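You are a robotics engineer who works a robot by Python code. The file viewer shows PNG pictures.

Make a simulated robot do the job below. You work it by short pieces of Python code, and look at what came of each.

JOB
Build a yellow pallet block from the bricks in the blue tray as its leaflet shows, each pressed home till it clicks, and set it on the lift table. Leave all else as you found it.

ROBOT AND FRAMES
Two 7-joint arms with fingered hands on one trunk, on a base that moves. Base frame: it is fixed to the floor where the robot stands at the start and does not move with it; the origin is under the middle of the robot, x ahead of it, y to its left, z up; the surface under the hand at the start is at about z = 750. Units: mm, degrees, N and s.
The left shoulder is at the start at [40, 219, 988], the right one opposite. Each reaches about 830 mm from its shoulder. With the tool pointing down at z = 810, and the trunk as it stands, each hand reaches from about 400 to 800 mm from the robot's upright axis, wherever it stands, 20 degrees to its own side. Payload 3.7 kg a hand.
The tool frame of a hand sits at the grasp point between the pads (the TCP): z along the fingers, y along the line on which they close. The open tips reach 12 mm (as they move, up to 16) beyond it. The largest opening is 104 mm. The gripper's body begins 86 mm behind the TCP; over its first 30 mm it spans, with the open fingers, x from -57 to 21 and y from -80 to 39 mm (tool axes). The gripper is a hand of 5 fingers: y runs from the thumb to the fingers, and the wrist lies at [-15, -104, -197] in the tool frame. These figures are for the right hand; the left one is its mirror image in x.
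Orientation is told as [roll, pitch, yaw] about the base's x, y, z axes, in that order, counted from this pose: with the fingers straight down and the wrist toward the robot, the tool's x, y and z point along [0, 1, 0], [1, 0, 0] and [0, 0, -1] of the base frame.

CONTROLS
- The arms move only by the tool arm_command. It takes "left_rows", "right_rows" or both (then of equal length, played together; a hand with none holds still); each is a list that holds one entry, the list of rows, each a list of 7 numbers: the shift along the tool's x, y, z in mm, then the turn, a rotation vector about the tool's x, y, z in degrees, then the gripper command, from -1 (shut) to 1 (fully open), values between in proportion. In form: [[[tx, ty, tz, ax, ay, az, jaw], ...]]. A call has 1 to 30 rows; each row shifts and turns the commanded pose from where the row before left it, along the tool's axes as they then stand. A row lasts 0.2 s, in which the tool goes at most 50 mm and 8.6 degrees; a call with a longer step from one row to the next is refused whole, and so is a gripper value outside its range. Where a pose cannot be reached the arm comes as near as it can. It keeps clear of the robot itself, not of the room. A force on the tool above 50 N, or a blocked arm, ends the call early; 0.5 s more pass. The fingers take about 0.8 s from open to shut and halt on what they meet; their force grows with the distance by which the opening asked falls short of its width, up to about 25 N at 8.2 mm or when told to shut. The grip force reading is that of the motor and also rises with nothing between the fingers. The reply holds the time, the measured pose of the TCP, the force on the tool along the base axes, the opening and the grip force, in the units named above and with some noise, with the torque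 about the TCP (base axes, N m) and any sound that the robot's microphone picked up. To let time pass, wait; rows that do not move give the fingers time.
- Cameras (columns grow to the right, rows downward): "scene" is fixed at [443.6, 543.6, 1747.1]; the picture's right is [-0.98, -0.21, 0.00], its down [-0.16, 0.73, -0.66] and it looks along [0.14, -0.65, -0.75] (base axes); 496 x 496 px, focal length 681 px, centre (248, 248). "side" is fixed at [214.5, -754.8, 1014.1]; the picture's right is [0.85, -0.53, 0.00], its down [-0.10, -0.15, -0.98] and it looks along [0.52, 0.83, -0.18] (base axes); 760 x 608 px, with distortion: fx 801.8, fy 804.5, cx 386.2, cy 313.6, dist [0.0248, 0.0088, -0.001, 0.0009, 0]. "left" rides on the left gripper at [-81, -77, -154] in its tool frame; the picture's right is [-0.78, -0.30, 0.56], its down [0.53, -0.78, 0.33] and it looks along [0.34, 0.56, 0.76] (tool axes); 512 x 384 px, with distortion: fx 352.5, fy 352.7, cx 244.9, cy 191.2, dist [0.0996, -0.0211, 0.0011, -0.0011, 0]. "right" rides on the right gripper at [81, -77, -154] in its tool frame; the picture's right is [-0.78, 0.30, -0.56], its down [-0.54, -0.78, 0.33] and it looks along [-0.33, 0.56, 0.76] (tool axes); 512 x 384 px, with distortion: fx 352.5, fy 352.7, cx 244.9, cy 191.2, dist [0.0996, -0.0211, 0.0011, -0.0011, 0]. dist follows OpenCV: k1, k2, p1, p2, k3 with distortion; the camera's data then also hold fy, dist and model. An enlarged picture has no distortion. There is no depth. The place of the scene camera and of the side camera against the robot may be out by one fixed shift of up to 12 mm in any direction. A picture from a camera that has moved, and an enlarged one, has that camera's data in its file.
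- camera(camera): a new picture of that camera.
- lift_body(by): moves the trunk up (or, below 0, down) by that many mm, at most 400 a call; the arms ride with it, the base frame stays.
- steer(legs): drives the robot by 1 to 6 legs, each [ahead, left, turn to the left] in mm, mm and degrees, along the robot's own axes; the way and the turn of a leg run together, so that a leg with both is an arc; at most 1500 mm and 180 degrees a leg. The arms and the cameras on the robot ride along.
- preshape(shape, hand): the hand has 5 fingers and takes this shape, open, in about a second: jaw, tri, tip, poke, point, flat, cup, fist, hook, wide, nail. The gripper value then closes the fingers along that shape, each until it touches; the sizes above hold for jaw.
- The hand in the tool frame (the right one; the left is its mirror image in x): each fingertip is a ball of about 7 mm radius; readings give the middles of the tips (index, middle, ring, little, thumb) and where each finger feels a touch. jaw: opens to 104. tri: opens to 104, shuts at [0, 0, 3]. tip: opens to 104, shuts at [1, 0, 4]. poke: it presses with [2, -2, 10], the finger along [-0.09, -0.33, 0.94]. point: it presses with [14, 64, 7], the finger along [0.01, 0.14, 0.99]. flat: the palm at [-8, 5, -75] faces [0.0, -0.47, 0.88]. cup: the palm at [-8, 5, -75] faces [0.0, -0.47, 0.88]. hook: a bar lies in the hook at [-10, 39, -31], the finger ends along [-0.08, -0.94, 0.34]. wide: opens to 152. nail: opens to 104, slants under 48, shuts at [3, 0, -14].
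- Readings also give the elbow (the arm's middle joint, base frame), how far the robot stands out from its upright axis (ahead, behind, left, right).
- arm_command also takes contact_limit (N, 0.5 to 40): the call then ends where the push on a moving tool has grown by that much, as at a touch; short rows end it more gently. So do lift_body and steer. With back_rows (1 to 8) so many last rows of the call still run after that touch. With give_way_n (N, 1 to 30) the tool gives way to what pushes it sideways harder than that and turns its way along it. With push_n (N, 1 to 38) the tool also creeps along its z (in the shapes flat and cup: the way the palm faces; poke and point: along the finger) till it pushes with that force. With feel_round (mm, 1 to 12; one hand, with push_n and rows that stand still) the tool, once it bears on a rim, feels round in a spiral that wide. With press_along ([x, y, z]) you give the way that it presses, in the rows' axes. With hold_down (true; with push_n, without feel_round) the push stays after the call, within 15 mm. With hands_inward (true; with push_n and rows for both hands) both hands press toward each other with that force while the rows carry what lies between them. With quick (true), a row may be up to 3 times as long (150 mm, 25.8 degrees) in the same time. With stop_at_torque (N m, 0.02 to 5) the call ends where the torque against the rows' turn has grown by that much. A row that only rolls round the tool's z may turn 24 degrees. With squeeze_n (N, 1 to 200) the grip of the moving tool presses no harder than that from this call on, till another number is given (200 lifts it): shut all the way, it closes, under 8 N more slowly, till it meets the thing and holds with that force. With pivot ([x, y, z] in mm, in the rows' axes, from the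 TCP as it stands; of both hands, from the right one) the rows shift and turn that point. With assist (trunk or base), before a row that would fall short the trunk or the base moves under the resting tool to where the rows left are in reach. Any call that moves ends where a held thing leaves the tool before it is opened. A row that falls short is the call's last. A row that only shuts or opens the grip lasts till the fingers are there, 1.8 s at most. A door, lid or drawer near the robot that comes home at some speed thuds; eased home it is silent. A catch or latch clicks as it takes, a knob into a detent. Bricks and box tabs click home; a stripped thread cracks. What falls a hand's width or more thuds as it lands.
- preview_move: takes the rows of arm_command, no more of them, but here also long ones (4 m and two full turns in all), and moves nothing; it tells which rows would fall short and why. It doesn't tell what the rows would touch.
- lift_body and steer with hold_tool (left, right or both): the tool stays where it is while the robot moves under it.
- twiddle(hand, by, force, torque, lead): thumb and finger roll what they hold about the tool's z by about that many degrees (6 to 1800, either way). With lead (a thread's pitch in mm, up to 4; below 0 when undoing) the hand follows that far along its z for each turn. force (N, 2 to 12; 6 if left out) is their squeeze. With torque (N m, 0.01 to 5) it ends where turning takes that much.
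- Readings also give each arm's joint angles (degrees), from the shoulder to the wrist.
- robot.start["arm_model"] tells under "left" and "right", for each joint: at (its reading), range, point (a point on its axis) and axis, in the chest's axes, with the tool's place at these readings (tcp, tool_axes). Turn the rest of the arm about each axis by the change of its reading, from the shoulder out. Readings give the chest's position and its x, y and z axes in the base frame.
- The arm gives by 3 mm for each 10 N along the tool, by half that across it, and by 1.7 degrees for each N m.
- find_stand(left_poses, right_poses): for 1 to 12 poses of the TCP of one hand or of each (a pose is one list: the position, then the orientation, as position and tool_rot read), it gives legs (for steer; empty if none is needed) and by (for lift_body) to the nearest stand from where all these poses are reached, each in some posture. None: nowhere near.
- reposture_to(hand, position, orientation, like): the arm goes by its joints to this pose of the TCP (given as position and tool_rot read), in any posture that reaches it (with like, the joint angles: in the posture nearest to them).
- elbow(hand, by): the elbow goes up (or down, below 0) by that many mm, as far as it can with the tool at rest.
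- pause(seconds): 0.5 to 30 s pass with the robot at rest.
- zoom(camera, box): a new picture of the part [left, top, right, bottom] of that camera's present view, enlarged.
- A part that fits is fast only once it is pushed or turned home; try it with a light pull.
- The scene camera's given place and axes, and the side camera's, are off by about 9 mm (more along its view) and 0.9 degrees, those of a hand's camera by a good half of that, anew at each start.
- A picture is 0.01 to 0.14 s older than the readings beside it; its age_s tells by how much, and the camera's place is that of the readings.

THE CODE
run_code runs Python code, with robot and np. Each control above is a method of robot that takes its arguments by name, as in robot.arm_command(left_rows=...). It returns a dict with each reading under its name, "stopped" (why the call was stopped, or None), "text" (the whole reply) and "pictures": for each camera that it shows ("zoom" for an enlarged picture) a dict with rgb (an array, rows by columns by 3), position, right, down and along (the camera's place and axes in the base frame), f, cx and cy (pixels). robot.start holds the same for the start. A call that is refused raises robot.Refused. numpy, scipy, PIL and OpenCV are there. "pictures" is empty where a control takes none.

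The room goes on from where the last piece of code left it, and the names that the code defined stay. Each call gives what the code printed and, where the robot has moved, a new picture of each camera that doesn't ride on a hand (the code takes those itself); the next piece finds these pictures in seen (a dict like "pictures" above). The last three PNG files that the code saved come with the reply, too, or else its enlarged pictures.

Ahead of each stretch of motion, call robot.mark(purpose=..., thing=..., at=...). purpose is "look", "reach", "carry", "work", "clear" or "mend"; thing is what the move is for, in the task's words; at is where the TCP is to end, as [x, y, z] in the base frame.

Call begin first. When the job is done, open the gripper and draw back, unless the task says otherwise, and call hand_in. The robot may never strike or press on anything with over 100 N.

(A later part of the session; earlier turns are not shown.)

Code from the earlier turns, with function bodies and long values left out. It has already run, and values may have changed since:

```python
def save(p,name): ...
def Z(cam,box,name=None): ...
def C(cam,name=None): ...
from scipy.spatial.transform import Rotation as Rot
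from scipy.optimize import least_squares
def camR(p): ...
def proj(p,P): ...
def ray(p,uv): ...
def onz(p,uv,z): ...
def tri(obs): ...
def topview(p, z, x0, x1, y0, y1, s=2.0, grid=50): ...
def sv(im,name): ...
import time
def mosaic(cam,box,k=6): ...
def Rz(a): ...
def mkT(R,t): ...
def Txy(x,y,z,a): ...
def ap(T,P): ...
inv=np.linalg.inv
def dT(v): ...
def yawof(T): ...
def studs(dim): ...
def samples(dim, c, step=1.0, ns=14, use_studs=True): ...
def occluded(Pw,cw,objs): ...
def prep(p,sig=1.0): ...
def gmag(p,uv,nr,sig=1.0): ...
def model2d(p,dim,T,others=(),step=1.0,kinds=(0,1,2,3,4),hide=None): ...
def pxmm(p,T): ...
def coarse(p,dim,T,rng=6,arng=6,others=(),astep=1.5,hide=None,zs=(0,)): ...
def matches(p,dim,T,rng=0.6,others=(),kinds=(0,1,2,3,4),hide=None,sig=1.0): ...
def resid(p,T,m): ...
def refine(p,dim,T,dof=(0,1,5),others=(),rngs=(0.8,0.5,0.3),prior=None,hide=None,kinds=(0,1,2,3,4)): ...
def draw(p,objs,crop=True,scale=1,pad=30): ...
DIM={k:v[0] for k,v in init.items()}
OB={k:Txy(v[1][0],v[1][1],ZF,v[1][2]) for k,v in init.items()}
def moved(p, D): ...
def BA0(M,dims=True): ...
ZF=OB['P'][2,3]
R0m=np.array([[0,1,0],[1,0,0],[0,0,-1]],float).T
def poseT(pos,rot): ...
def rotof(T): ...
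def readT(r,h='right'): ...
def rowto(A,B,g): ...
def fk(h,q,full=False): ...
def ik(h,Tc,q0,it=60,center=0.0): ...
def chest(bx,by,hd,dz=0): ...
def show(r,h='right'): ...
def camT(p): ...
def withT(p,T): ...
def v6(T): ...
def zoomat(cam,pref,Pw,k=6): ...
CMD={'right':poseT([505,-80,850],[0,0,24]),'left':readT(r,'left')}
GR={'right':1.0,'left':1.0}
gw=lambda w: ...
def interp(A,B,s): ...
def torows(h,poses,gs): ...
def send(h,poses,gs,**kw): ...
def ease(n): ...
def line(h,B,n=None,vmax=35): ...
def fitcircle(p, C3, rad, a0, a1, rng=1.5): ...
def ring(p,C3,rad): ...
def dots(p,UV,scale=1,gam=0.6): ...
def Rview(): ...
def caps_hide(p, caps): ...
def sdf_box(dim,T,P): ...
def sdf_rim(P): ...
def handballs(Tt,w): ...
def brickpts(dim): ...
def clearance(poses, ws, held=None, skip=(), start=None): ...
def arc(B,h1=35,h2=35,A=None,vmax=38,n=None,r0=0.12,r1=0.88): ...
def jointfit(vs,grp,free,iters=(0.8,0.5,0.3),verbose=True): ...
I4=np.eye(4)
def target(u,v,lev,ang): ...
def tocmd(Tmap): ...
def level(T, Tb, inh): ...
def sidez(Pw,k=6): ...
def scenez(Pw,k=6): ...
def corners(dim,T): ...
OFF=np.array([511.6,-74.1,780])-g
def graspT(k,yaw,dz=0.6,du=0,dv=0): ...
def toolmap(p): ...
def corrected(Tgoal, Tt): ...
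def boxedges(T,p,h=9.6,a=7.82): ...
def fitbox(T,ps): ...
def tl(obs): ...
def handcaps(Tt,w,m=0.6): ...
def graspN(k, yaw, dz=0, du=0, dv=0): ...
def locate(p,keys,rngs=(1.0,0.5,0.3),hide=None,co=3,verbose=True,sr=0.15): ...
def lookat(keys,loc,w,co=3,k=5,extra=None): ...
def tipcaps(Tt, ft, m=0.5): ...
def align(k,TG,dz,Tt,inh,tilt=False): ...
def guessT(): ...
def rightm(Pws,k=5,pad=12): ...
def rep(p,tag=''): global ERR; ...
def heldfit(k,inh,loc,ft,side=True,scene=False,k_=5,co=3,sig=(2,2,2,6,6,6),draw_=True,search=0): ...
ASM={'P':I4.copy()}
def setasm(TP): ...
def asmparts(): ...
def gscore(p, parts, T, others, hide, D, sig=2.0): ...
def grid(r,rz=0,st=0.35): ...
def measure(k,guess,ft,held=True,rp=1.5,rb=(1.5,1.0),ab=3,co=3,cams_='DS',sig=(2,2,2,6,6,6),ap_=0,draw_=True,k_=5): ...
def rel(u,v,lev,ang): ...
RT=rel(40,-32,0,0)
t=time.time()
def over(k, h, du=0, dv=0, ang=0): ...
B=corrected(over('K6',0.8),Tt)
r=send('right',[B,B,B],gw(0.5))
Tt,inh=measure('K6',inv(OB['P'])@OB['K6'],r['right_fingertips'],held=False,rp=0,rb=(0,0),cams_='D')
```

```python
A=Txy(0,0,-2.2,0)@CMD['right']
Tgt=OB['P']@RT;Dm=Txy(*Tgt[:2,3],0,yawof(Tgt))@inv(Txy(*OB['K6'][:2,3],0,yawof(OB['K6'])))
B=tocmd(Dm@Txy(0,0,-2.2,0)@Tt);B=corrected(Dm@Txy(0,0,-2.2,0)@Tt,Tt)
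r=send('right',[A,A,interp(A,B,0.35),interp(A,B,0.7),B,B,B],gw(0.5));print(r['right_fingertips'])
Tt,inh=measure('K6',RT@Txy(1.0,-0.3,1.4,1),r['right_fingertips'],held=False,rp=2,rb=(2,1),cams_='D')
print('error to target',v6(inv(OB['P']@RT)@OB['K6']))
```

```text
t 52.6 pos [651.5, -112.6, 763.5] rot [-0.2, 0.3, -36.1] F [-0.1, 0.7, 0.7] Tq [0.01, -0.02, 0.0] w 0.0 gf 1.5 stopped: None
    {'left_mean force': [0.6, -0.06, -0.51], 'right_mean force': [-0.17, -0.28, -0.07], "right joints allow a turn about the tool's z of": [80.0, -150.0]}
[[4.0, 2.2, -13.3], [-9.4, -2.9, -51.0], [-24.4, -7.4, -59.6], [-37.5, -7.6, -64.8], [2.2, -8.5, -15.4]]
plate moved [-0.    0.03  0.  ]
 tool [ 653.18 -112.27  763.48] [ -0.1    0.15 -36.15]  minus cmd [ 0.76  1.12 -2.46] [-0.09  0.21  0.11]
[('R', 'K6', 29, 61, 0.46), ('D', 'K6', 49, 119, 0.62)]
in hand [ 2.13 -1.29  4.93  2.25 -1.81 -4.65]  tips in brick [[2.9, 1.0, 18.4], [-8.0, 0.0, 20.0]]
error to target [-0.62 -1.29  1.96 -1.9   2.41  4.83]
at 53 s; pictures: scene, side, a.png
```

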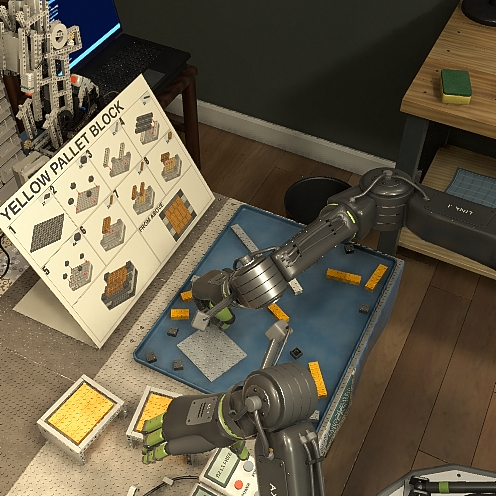

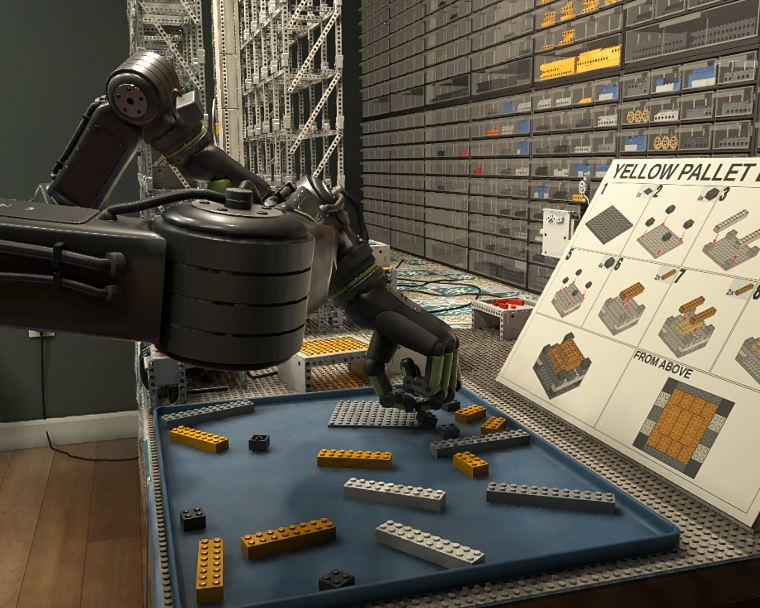

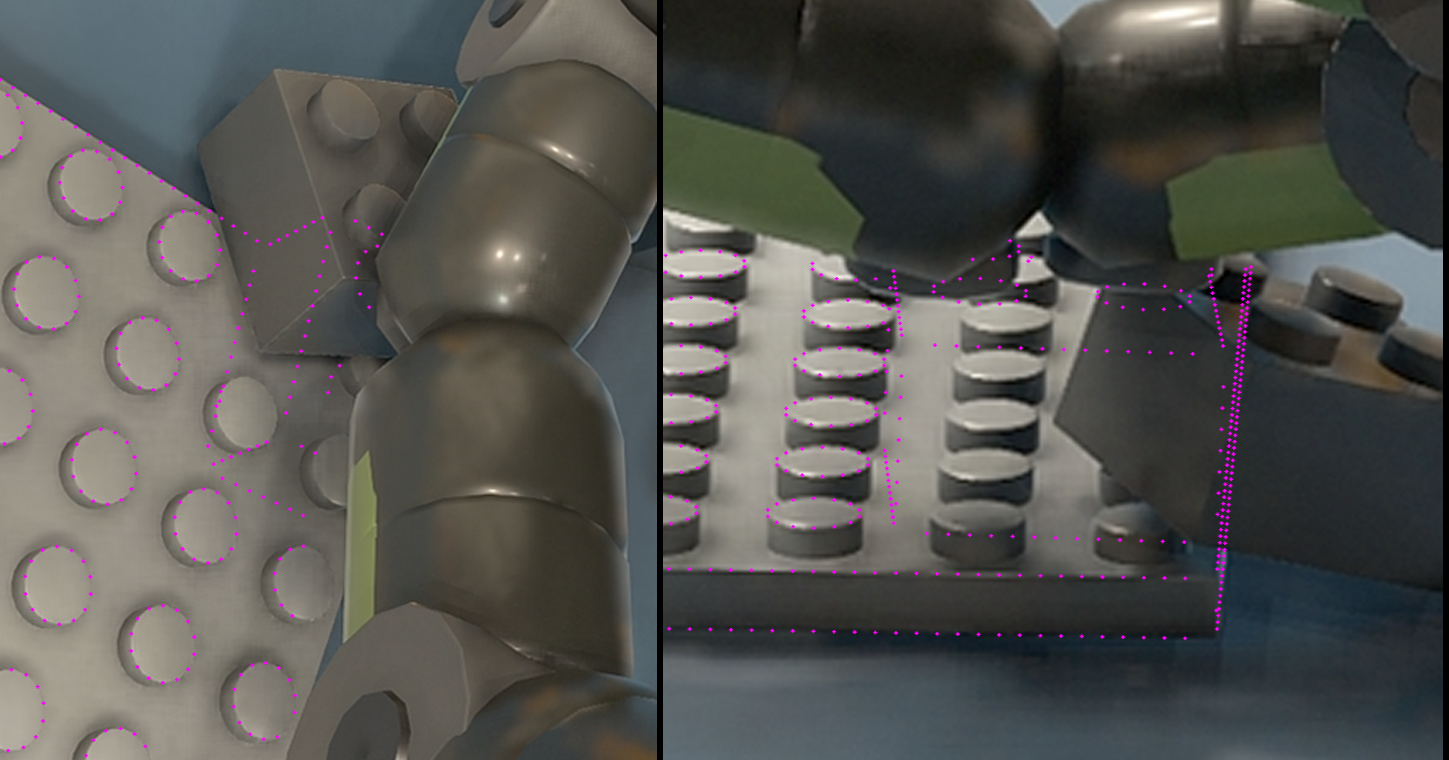

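```python
A=CMD['right']
robot.mark(purpose='mend',thing='black 2x2 brick',at=[float(v) for v in A[:3,3]+[0,0,26]])
r=send('right',[Txy(0,0,8,0)@A,Txy(0,0,19,0)@A,Txy(0,0,26,0)@A],[gw(0.5),gw(10),gw(20)])
r=robot.preshape(shape='tip',hand='right');SHAPE='tip';GR['right']=1.0;show(r);print(r['right_fingertips'])
Tt,_=measure(None,None,r['right_fingertips'],rp=1,draw_=False)
c=ap(OB['P'],[54,-30,7]);pz=rightm(c[None],5,0);pd=sidez(c);pc=scenez(c)
ims=[]
for p_ in(pz,pd,pc):
    u=proj(p_,c)[0];h=24*pxmm(p_,Txy(*c,0));s=300/h;im=dots(p_,np.zeros((0,2)),s,0.7);im=np.pad(im,((400,400),(400,400),(0,0)))[int(u[1]*s)+100:int(u[1]*s)+700,int(u[0]*s)+100:int(u[0]*s)+700];ims.append(im);print(u,s)
sv(np.hstack(ims),'b.png')
```

```text
t 53.9 pos [651.7, -110.2, 789.4] rot [-0.1, 0.2, -36.1] F [0.0, -0.6, 0.3] Tq [0.02, 0.0, 0.02] w 19.5 gf 0.0 stopped: None
    {"right joints allow a turn about the tool's z of": [80.0, -150.0]}
t 54.8 pos [651.5, -112.2, 789.5] rot [-0.2, 0.3, -36.3] F [0.2, 0.1, -0.5] Tq [0.0, -0.02, 0.02] w 94.8 gf 0.0 stopped: None
[[0.6, 53.8, 4.5], [-9.1, -4.8, -47.2], [-24.7, -6.7, -56.4], [-37.8, -7.4, -61.3], [1.2, -58.4, 2.1]]
[('R', 'A', 1634, 1644, 0.27), ('D', 'A', 1766, 1916, 0.3), ('S', 'A', 1900, 2090, 0.33)]
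plate moved [0.03 0.09 0.01]
 tool [ 653.03 -111.99  789.6 ] [ -0.02   0.1  -36.16]  minus cmd [ 0.6   1.4  -2.35] [-0.02  0.16  0.1 ]
[255.47 193.37] 1.5407527744638965
[380.07 303.38] 2.086420889175616
[248.19 247.86] 3.721010339929053
at 60 s; pictures: scene, side, b.png
```

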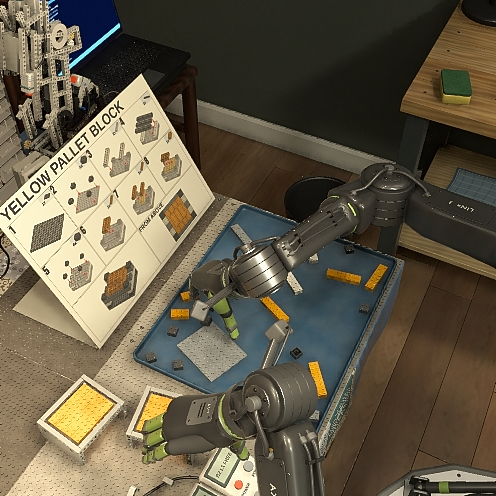

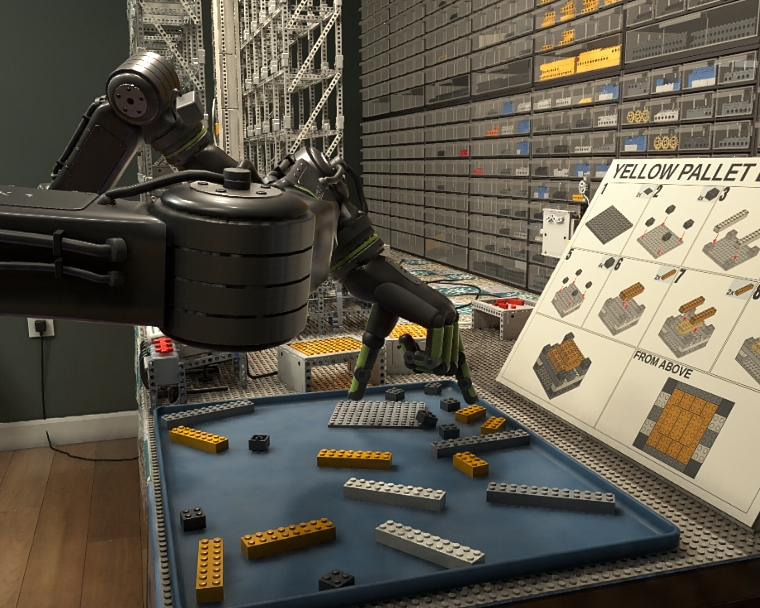

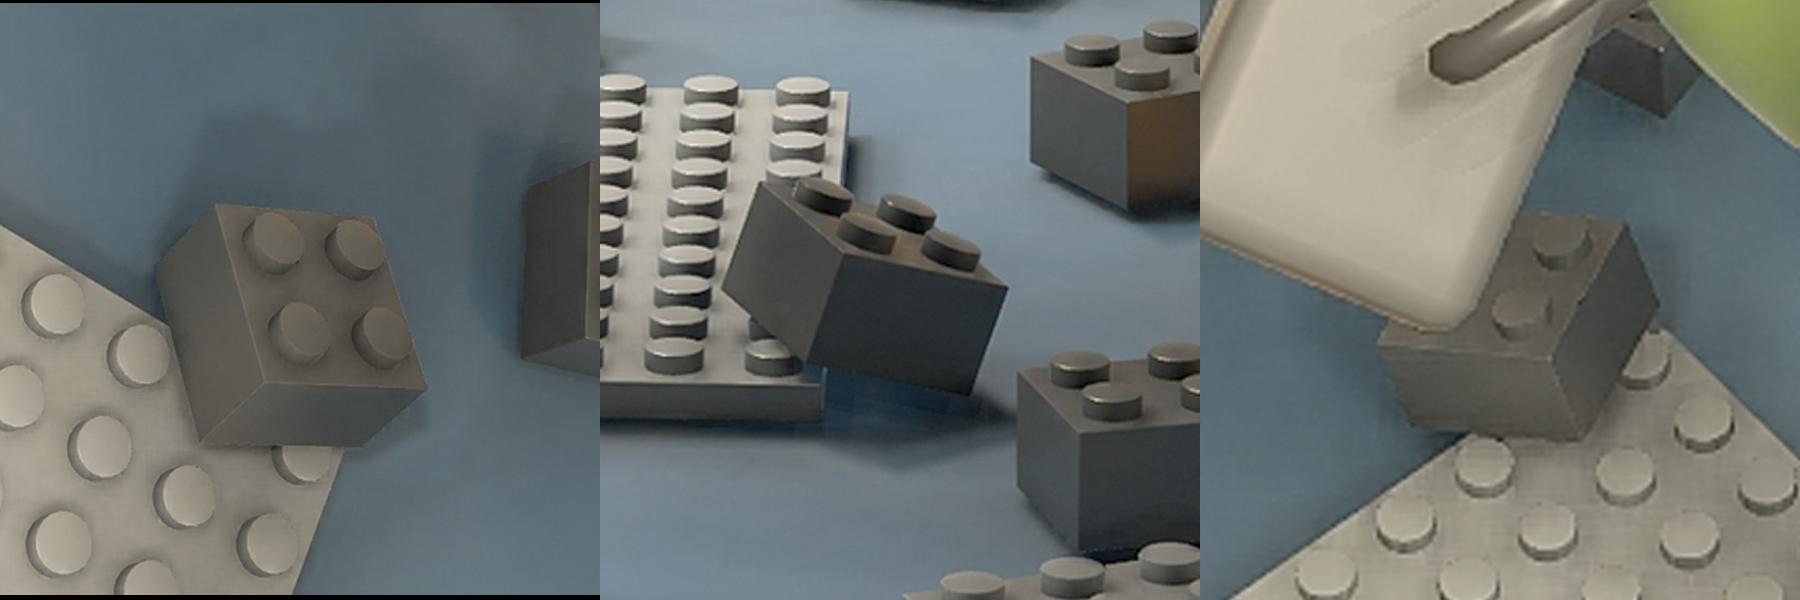

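```python
def uncrop(p_,c,xy,half=24):
    u=proj(p_,c)[0];s=300/(half*pxmm(p_,Txy(*c,0)));return (np.array([int(u[0]*s),int(u[1]*s)])-300+np.array(xy,float)+0.5)/s-0.5
a_=7.82;Cn={'A':(a_,a_,9.6),'B':(a_,-a_,9.6),'C':(-a_,-a_,9.6),'D':(-a_,a_,9.6),'a':(a_,a_,0),'b':(a_,-a_,0),'c':(-a_,-a_,0),'d':(-a_,a_,0)}
ob_=[(pz,'A',(216,205)),(pz,'B',(376,218)),(pz,'C',(427,389)),(pz,'D',(265,381)),(pz,'a',(156,266)),(pz,'d',(199,443)),(pz,'c',(362,446)),
(pd,'D',(163,182)),(pd,'C',(240,247)),(pd,'B',(407,287)),(pd,'d',(121,289)),(pd,'c',(207,359)),(pd,'b',(372,395))]
T0=Txy(*(c-[0,0,5]),-10)
f=lambda v:np.concatenate([proj(p_,ap(T0@dT(v),Cn[n]))[0]-uncrop(p_,c,xy) for p_,n,xy in ob_])
s=least_squares(f,np.zeros(6));T=T0@dT(s.x);print(np.abs(f(s.x)).max())
hd=caps_hide(pz,handcaps(Tt,100))
ps_,G,Dv,Ms=jointfit([dict(p=p_,hide=hd,sig=[0]*6,tag=t,piv=I4,skip=['rest']) for p_,t in((pz,'R'),(pd,'D'))],{'K6':([(DIM['K6'],I4)],T),'rest':([(DIM['P'],OB['P'])],I4)},{'K6':[1,1,1,3,3,3]})
OB['K6']=G['K6'];T=G['K6'];print(T[:3,3]-[0,0,ZF],Rot.from_matrix(T[:3,:3]).as_euler('xyz',degrees=True),T[:3,:3].T)
print({n:(ap(inv(OB['P']),ap(T,v))).round(1).tolist() for n,v in Cn.items() if n.islower()})
BR2T=mkT(R0m,[0,0,0])
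for a in(0,90):
  for hgt in (12.5,11.5):
    Gm=T@Txy(0,0,hgt,a)@BR2T;B=tocmd(Gm);S,R=handballs(Gm,26);print(a,hgt,rotof(Gm),clearance([B],26,skip=['K6'],start=B),'floor',(S[:,2]-R-ZF).min(),(sdf_box(DIM['P'],OB['P'],S)-R).min())
```

```text
1.8098613643751946
[('R', 'K6', 148, 151, 0.38), ('D', 'K6', 126, 138, 0.38)]
[ 663.98 -113.21    3.25] [ 5.4  18.18 -7.2 ] [[ 0.94 -0.12 -0.31]
 [ 0.15  0.98  0.09]
 [ 0.3  -0.13  0.95]]
{'a': [52.4, -19.2, 1.5], 'b': [59.6, -33.1, 0.1], 'c': [46.6, -40.3, 5.0], 'd': [39.4, -26.5, 6.4]}
0 12.5 [ 5.4  18.18 -7.2 ] [(-0.6, 'y1')] floor -1.9842060065632268 5.690077062226603
0 11.5 [ 5.4  18.18 -7.2 ] [(-1.3, 'y1')] floor -2.9300758433864758 4.744207225403354
90 12.5 [18.26 -5.13 81.11] [(-2.4, 'K4')] floor 2.16114033586598 1.1834905743817234
90 11.5 [18.26 -5.13 81.11] [(-2.9, 'K4')] floor 1.215270499042731 0.23762073755847357
at 60 s; pictures: none, as the robot has not moved
```

```python
Gm=graspT('K4',72,dz=2.3,du=0.0);B=tocmd(Txy(0,0,13,0)@Gm);B[:3,3]-=[0.3,0.6,-2.0]
ps=arc(B,4,6,r0=0,r1=0.95);ws=list(np.maximum(24,np.linspace(90,-10,len(ps))));print(clearance(ps,ws),clearance([tocmd(Gm)],24,skip=['K4'],start=tocmd(Gm)))
robot.mark(purpose='reach',thing='black 2x2 brick',at=[float(v) for v in tocmd(Gm)[:3,3]])
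r=send('right',ps,[gw(w) for w in ws]);print(r['right_fingertips'])
ERR=np.array([0.3,0.6,-2.0])
p,Tt=lookat(['K4'],['P'],24,co=3.5)
print(ap(inv(Tt),OB['K4'][:3,3]))
sv(draw(p,[(DIM[k],OB[k]) for k in['K4','K6']],pad=150),'a.png')
```

```text
[(19.5, 'y1'), (18.9, 'y1'), (19.0, 'y1'), (19.2, 'y1'), (19.3, 'y1'), (19.4, 'y1'), (19.6, 'y1'), (20.0, 'y1'), (18.6, 'K6'), (16.9, 'K6'), (15.5, 'K6'), (13.8, 'K4'), (12.7, 'K4'), (12.5, 'K4'), (11.8, 'K6'), (10.7, 'K6'), (9.2, 'K6')] [(1.5, 'K6')]
t 63.8 pos [664.5, -150.0, 779.2] rot [0.0, 0.0, 72.0] F [0.6, 0.1, -0.1] Tq [0.0, -0.01, 0.0] w 27.5 gf 2.0 stopped: None
    {"right joints allow a turn about the tool's z of": [190.0, -30.0]}
[[0.2, 17.3, 3.4], [-8.7, -3.3, -51.1], [-25.6, -5.7, -59.3], [-37.4, -8.5, -65.1], [0.9, -19.1, 2.3]]
{'P': (1892, 2027, 0.19)}
 tool [ 664.9  -150.06  778.99] [-0.07 -0.01 71.91]  minus cmd [-0.35  1.38 -2.6 ] [-0.07 -0.01  0.03]
K4 [ 0.04  0.14 -0.06] 0.55 128 130 0.23
[-0.69 -0.5  25.6 ]
at 64 s; pictures: scene, side, a.png
```

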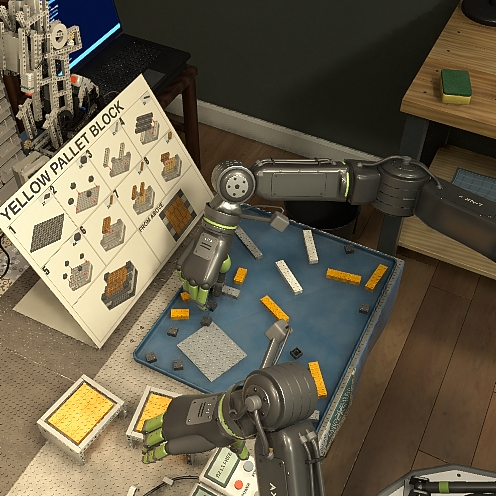

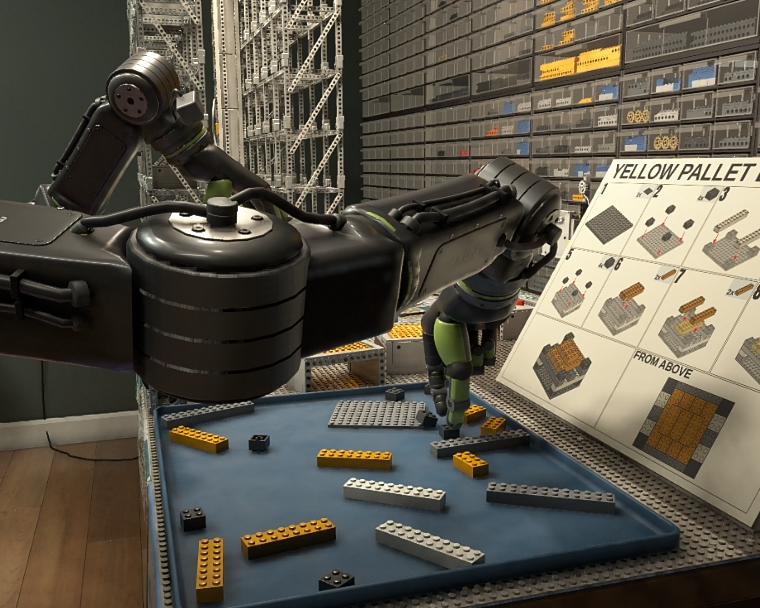

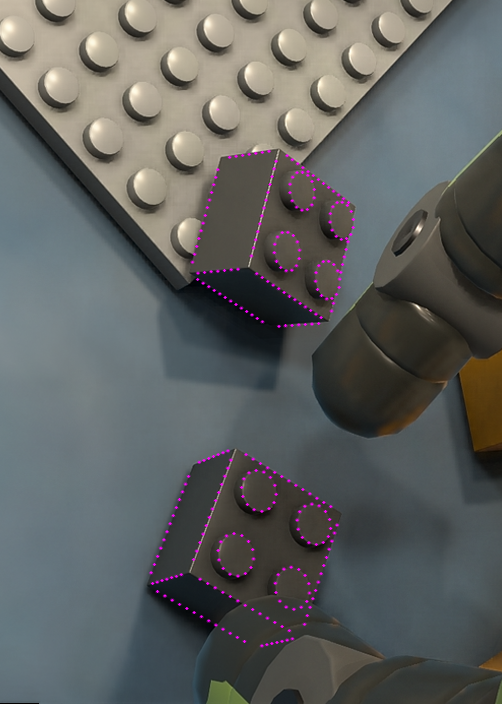

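```python
Gm=graspT('K4',72,dz=2.2,du=-0.3);B=corrected(Gm,Tt)
ps=line('right',B,3)
r=send('right',ps+[B,B],gw(24));print(r['right_fingertips'])
r=send('right',[B,B,B],-1,squeeze_n=2);print(r['right_fingertips'])
Tt,INH=measure('K4',inv(OB['P'])@OB['K4'],r['right_fingertips'],held=False,rp=0,rb=(2,0),ab=5,cams_='S',sig=(2,2,0.3,2,2,6))
```

```text
t 64.8 pos [664.5, -150.0, 766.8] rot [0.0, -0.1, 71.9] F [0.0, 0.4, -0.7] Tq [-0.03, -0.01, -0.02] w 27.5 gf 1.9 stopped: None
    {'left_mean force': [-0.21, -0.29, -0.14], 'right_mean force': [-0.18, 0.2, -0.64], "right joints allow a turn about the tool's z of": [190.0, -30.0]}
[[0.2, 17.3, 3.4], [-8.7, -3.3, -51.1], [-25.6, -5.7, -59.3], [-37.4, -8.5, -65.1], [0.9, -19.1, 2.3]]
t 66.4 pos [664.1, -150.3, 767.3] rot [0.0, -0.1, 71.9] F [-0.3, 0.4, 2.9] Tq [-0.01, 0.01, 0.01] w 0.1 gf 2.0 stopped: None
    {'left_mean force': [0.18, -0.07, 0.06], 'right_mean force': [0.81, -0.16, 2.27], 'right_touch': [[0.6, 7.8, 4.8], None, None, None, [-1.3, -8.0, 3.9]], "right joints allow a turn about the tool's z of": [190.0, -30.0]}
[[0.6, 8.6, 5.2], [-8.1, -4.0, -50.1], [-24.8, -6.2, -58.3], [-37.4, -8.5, -65.1], [-1.2, -10.7, 4.3]]
plate moved [ 0.02 -0.   -0.  ]
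 tool [ 665.34 -151.48  766.67] [ 0.02 -0.19 71.95]  minus cmd [-0.72  0.75 -2.43] [-0.05 -0.19  0.16]
[('R', 'K4', 53, 58, 0.28), ('S', 'K4', 47, 51, 0.29)]
in hand [-0.2  -0.45 12.8   4.28 -0.58 -4.9 ]  tips in brick [[8.5, -0.0, 8.3], [-10.9, -0.2, 7.7]]
at 66 s; pictures: scene, side, a.png
```

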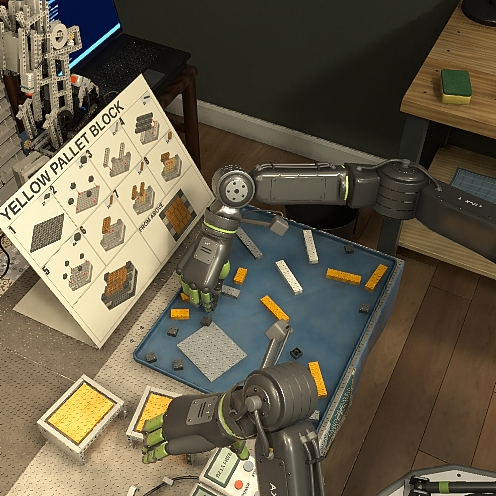

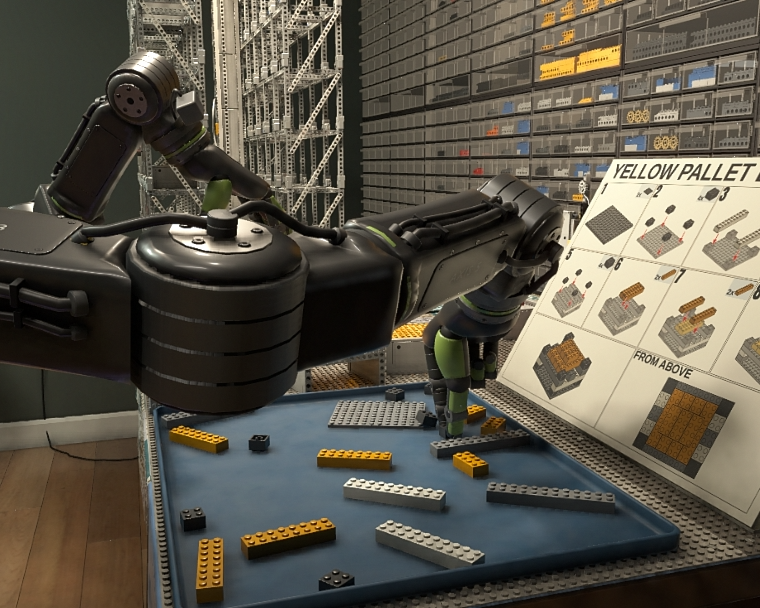

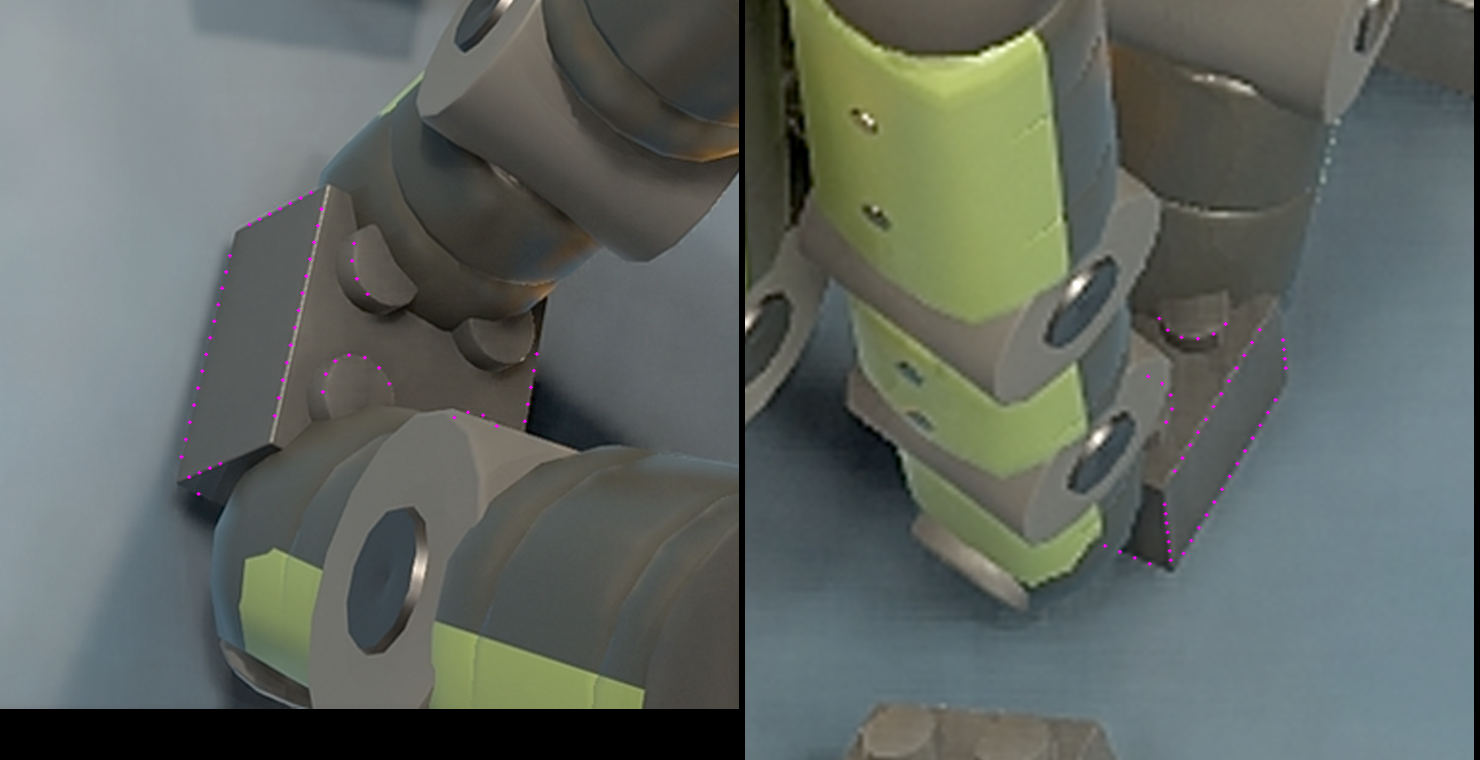

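```python
robot.mark(purpose='carry',thing='black 2x2 brick',at=[590,-63,770])
A=CMD['right']
r=send('right',[A,Txy(0,0,1.5,0)@A,Txy(0,0,5,0)@A,Txy(0,0,9,0)@A,Txy(0,0,9,0)@A],gw(6));print(r['right_fingertips'])
Tt,INH=measure('K4',INH,r['right_fingertips'],held=True,rp=0,rb=(2,2),ab=5,cams_='DS')
```

```text
t 68.3 pos [665.9, -150.1, 774.9] rot [0.1, 0.0, 71.9] F [-0.5, -1.5, 0.0] Tq [-0.04, -0.01, -0.01] w 5.3 gf 0.0 stopped: None
    {'right_touch': [[1.4, 8.5, 4.2], None, None, None, [0.0, -7.8, 2.9]], "right joints allow a turn about the tool's z of": [190.0, -30.0]}
[[0.8, 11.5, 4.5], [-7.3, -4.3, -46.5], [-24.8, -6.7, -56.2], [-35.6, -7.7, -62.0], [0.1, -10.9, 2.3]]
plate moved [-0.04 -0.03  0.01]
 tool [ 665.32 -151.5   774.43] [-0.   -0.13 71.99]  minus cmd [-0.74  0.73 -3.67] [-0.07 -0.13  0.21]
[('R', 'K4', 75, 75, 0.23), ('D', 'K4', 44, 45, 0.22), ('S', 'K4', 59, 67, 0.28)]
in hand [-0.08  0.57 11.46  0.66 -2.05 -2.22]  tips in brick [[10.9, 0.2, 7.1], [-11.6, 0.3, 9.0]]
at 68 s; pictures: scene, side, a.png
```

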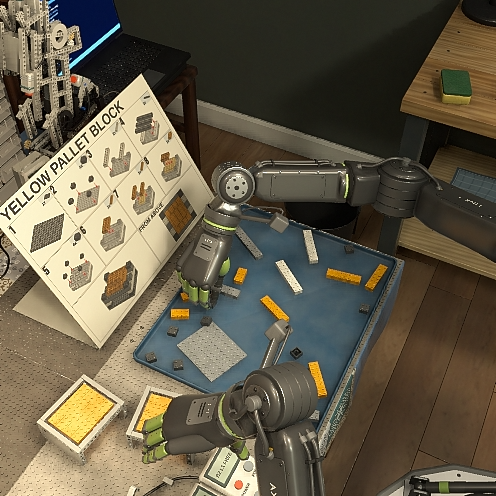

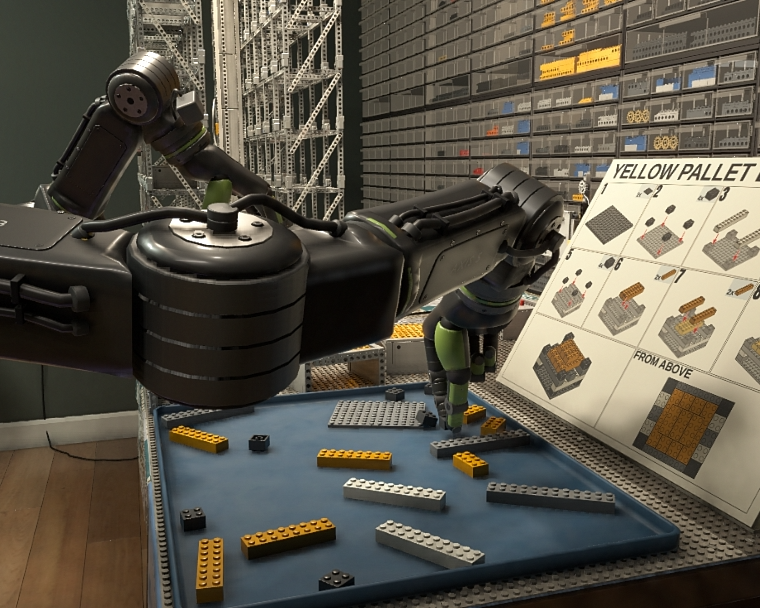

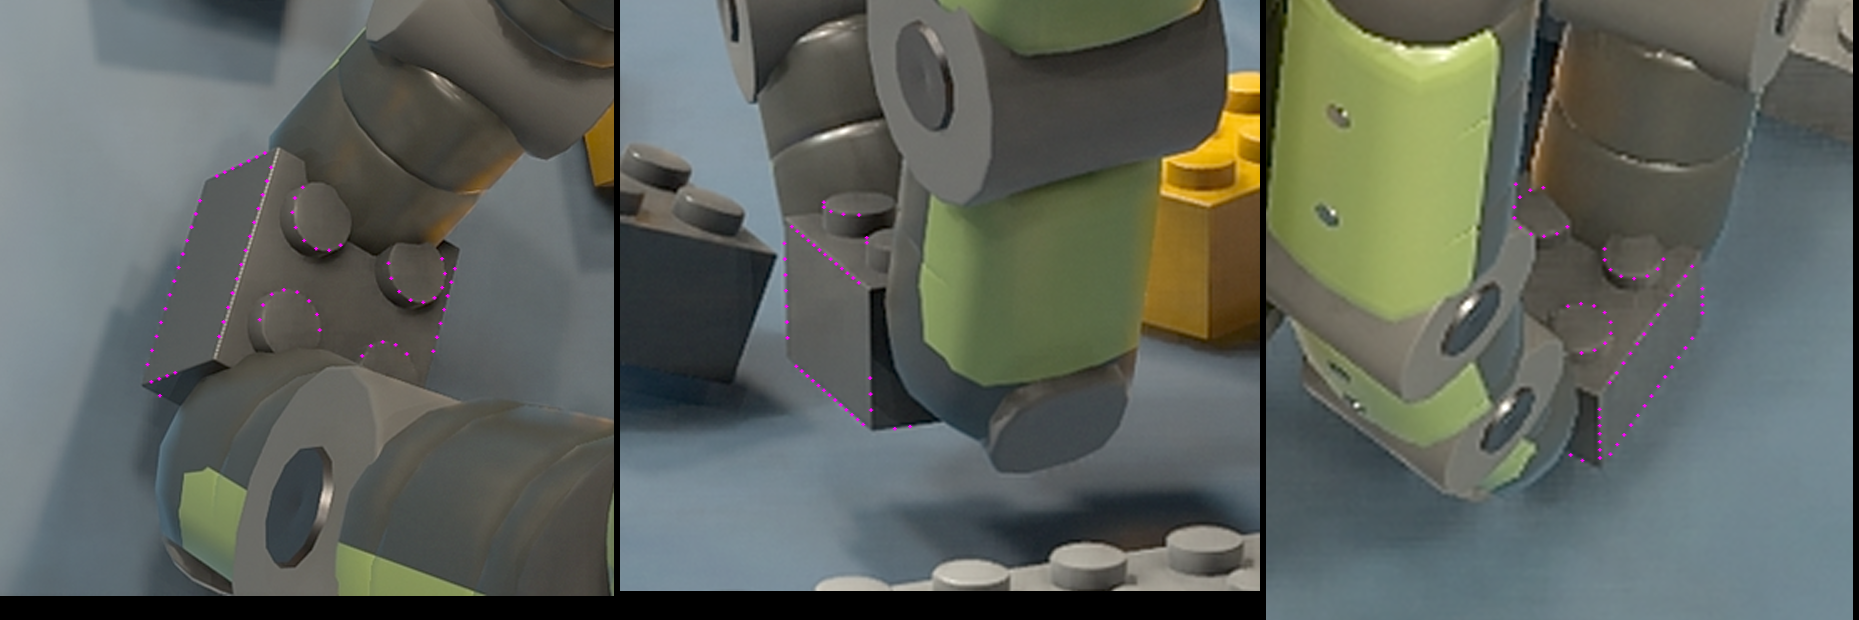

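```python
def hoverpose(RT,dz,inh,tilt=True):
    Tb=Txy(0,0,dz,0)@OB['P']@RT
    B=tocmd(Tb@inv(inh) if tilt else level(None,Tb,inh));B[:3,3]-=ERR;return B
RT=rel(-40,-32,0,90);ERR=np.array([-0.5,0.9,-2.8])
B=hoverpose(RT,5.5,INH);print(B[:3,3],rotof(B))
def clearance(poses,ws,held=None,skip=(),start=None):
    out=[];A=CMD['right'] if start is None else start
    if np.isscalar(ws): ws=[ws]*len(poses)
    for B,w in zip(poses,ws):
        best=(1e9,'')
        for s in(0.25,0.5,0.75,1):
            Tt=mkT(np.eye(3),ERR-OFF)@interp(A,B,s);S,R=handballs(Tt,w)
            if held: Q=ap(Tt@held[1],brickpts(DIM[held[0]]));S=np.r_[S,Q];R=np.r_[R,np.zeros(len(Q))]
            for k in OB:
                if k in skip or (held and k==held[0]):continue
                best=min(best,(float((sdf_box(DIM[k],OB[k],S)-R).min().round(1)),k))
            best=min(best,(float((sdf_rim(S)-R).min().round(1)),'rim'))
        out.append(best);A=B
    return out
ps=arc(B,20,20,vmax=30);cl=clearance(ps,7,('K4',INH));print(cl)
assert min(c[0] for c in cl)>2
r=send('right',ps+[B],gw(6));print(r['right_fingertips'])
Tt,INH=measure('K4',INH,r['right_fingertips'],rp=0,rb=(1.4,1.4))
print('error to target',v6(inv(OB['P']@RT)@OB['K4']))
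```

```text
[590.56 -63.36 776.34] [ 2.07 -0.62 51.47]
[(12.8, 'K6'), (14.0, 'K6'), (11.6, 'K6'), (12.6, 'K6'), (22.1, 'K6'), (21.3, 'P'), (15.7, 'P'), (10.3, 'P'), (3.8, 'P')]
t 70.7 pos [589.8, -62.4, 772.5] rot [2.0, -0.7, 51.7] F [-0.4, 0.2, 0.6] Tq [-0.01, 0.02, 0.0] w 6.6 gf 0.1 stopped: None
    {'right_touch': [[0.5, 8.5, 3.4], None, None, None, [0.2, -7.5, 3.2]], "right joints allow a turn about the tool's z of": [190.0, -110.0]}
[[1.0, 10.1, 4.3], [-7.3, -4.3, -46.5], [-24.8, -6.7, -56.2], [-35.6, -7.7, -62.0], [0.1, -10.9, 2.3]]
plate moved [ 0.    0.02 -0.06]
 tool [591.24 -62.65 772.53] [ 2.08 -0.62 51.58]  minus cmd [ 0.68  0.71 -3.81] [ 0.01 -0.    0.11]
[('R', 'K4', 68, 69, 0.25), ('D', 'K4', 39, 46, 0.59), ('S', 'K4', 64, 67, 0.33)]
in hand [-0.01  0.54 11.79  0.7  -1.54 -1.09]  tips in brick [[9.5, 0.6, 7.6], [-11.6, 0.1, 9.4]]
error to target [ 0.46 -1.    4.16  0.53  0.05 -0.96]
at 71 s; pictures: scene, side, a.png
```

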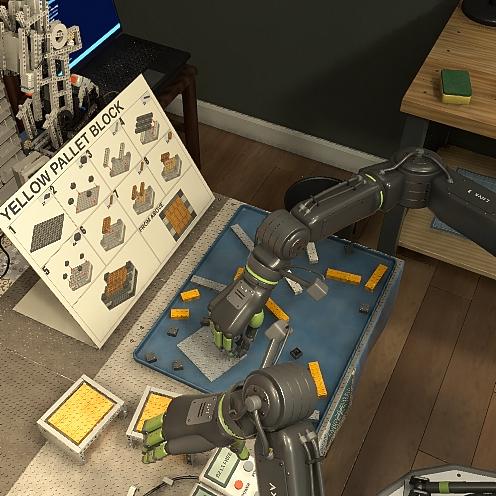

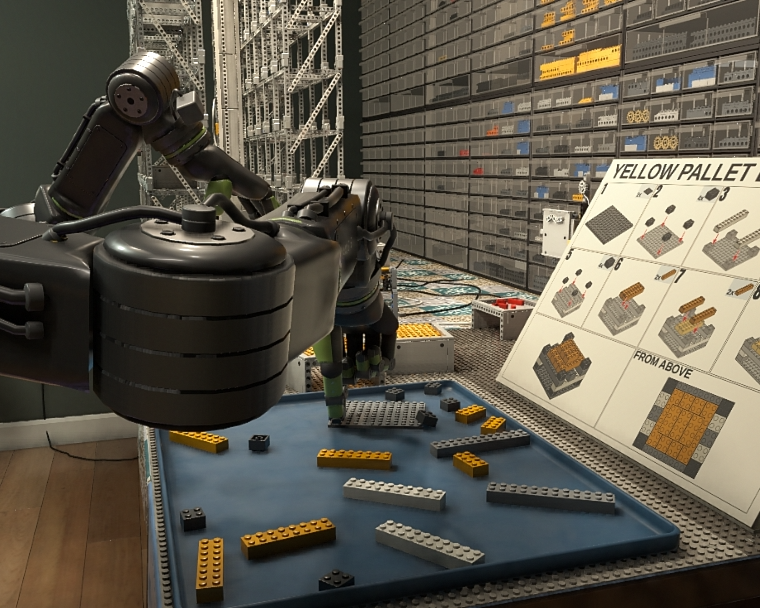

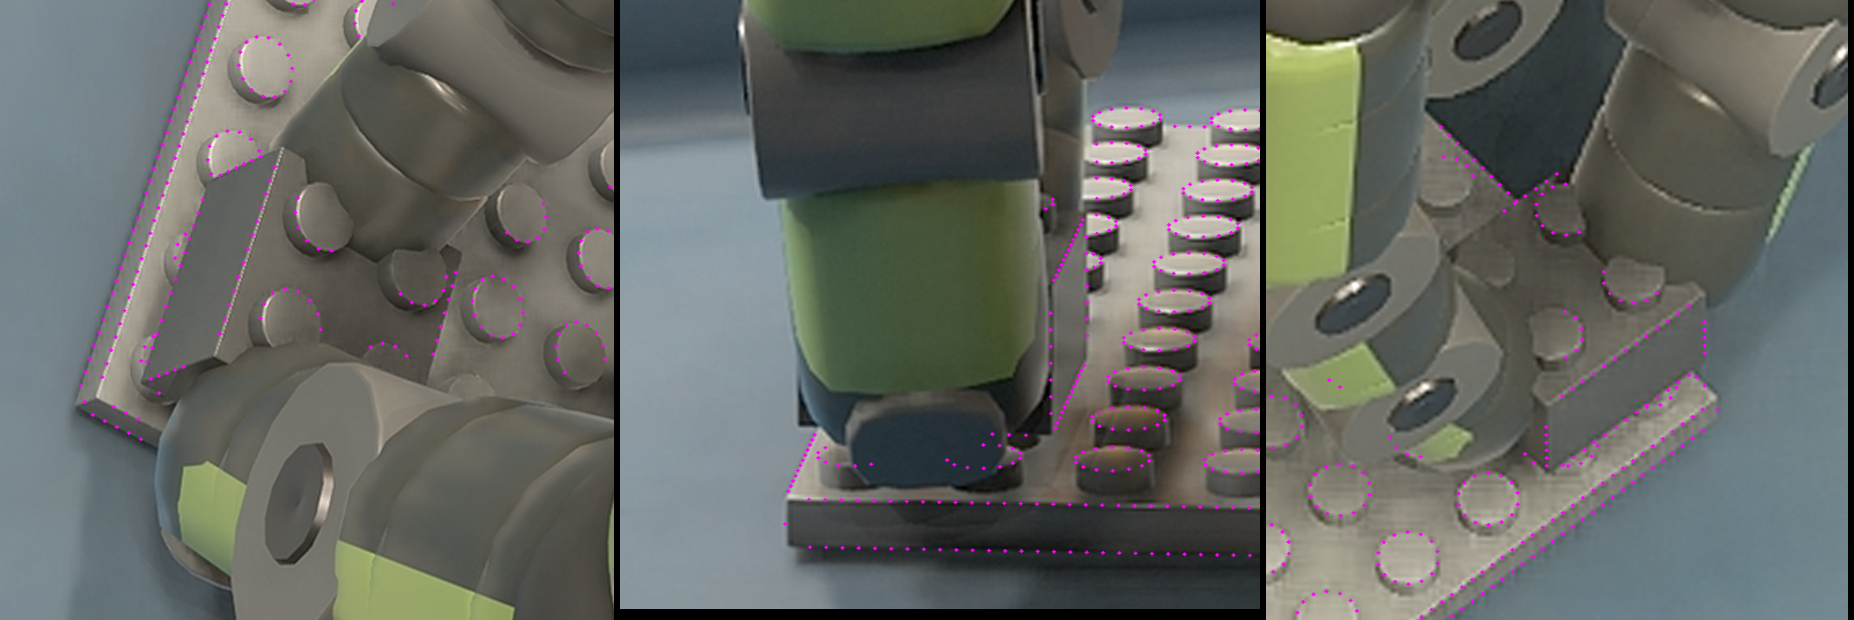

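```python
TG=OB['P']@RT
B1=align('K4',TG,2.6,Tt,INH);B2=Txy(0,0,-2.2,0)@B1
robot.mark(purpose='work',thing='black 2x2 brick',at=[float(v) for v in B2[:3,3]])
r=send('right',[B1,B1,interp(B1,B2,0.5),B2,B2,B2],gw(6));print(r['right_fingertips'])
Tt,INH=measure('K4',RT@Txy(0,0,1.3,0),r['right_fingertips'],held=False,rp=1,rb=(1.0,1.0),ab=2)
print('error to target',v6(inv(OB['P']@RT)@OB['K4']))
```

```text
t 72.4 pos [590.2, -63.5, 770.5] rot [1.9, -0.8, 52.1] F [0.7, -0.6, 3.4] Tq [0.03, -0.05, -0.03] w 4.3 gf 0.1 stopped: None
    {'left_mean force': [-0.28, 0.08, 0.08], 'right_mean force': [0.49, -0.65, 1.36], "right joints allow a turn about the tool's z of": [190.0, -140.0]}
[[0.8, 11.1, 5.2], [-7.3, -4.3, -46.5], [-24.8, -6.7, -56.2], [-35.6, -7.7, -62.0], [-0.7, -11.7, 3.5]]
plate moved [-0.65  0.25 -0.06]
 tool [589.27 -63.25 771.64] [ 2.5 -0.8 52. ]  minus cmd [-0.22 -0.11 -0.94] [ 0.44 -0.18 -0.42]
[('R', 'K4', 60, 77, 0.34), ('D', 'K4', 33, 48, 0.84), ('S', 'K4', 67, 75, 0.51)]
in hand [-0.9   1.35 12.39 -2.78 -2.5  -5.58]  tips in brick [[10.2, 0.4, 6.7], [-12.5, 1.1, 9.5]]
error to target [-0.64 -1.26  2.65 -0.09 -3.7   3.94]
at 74 s; pictures: scene, side, a.png
```

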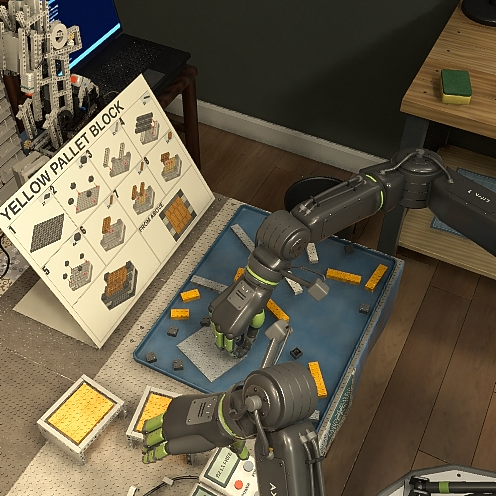

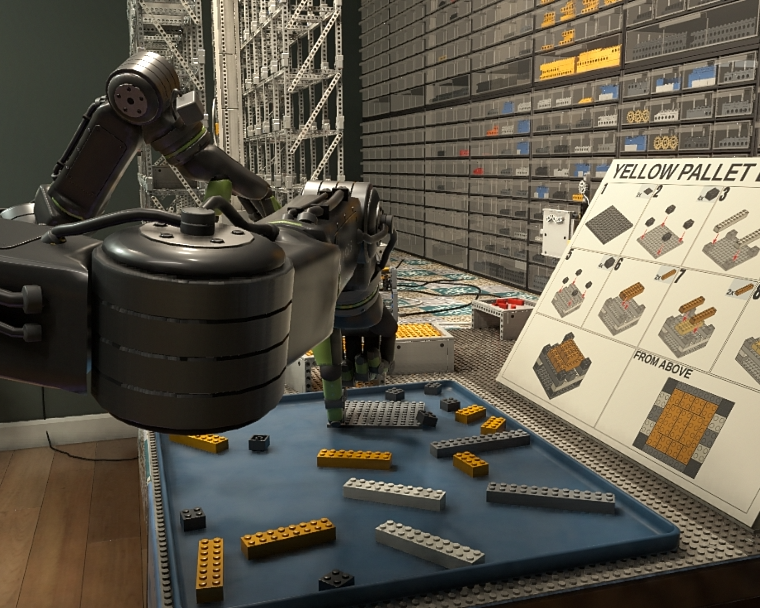

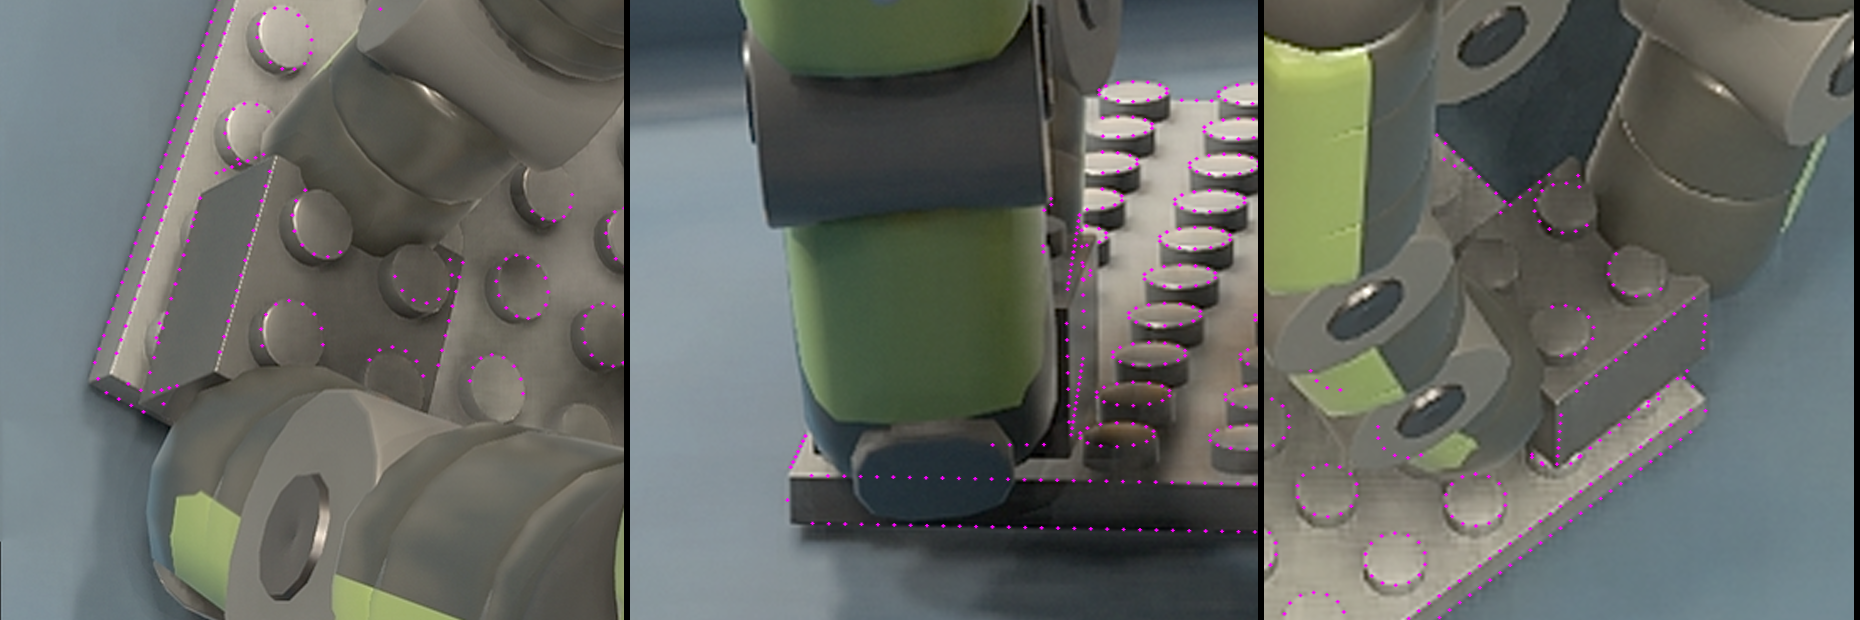

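```python
A=CMD['right'];B=Txy(0,0,4.0,0)@A
r=send('right',[interp(A,B,0.6),B,B,B],gw(6));print(r['right_fingertips'])
ERR=np.array([0.2,0.3,-3.5])
Tt,INH=measure('K4',INH,r['right_fingertips'],held=True,rp=2,ap_=1.4,rb=(1.5,1.5),ab=4)
print('error to target',v6(inv(OB['P']@RT)@OB['K4']))
```

```text
t 78.0 pos [589.3, -62.6, 772.7] rot [2.0, -0.8, 52.1] F [-0.7, 0.2, -0.8] Tq [-0.01, -0.02, 0.0] w 5.4 gf 0.0 stopped: None
    {'left_mean force': [0.13, 0.15, 0.36], 'right_mean force': [-0.21, 0.0, 0.04], 'right_touch': [[1.5, 8.0, 3.7], None, None, None, [0.0, -7.8, 2.8]], "right joints allow a turn about the tool's z of": [200.0, -140.0]}
[[0.4, 10.7, 4.3], [-7.3, -4.3, -46.5], [-24.8, -6.7, -56.2], [-35.6, -7.7, -62.0], [0.0, -11.7, 2.8]]
plate moved [-0.34  0.25 -0.06]
 tool [589.12 -63.5  773.35] [ 2.11 -0.65 52.16]  minus cmd [-0.37 -0.37 -3.23] [ 0.04 -0.03 -0.27]
[('R', 'K4', 72, 73, 0.22), ('D', 'K4', 41, 49, 0.32), ('S', 'K4', 62, 72, 0.31)]
in hand [-0.89  0.41 12.01  1.92 -0.83 -1.82]  tips in brick [[10.1, 0.9, 8.1], [-12.4, 1.1, 8.8]]
error to target [-2.21 -1.72  4.72  1.28  1.22  0.51]
at 78 s; pictures: scene, side, a.png
```

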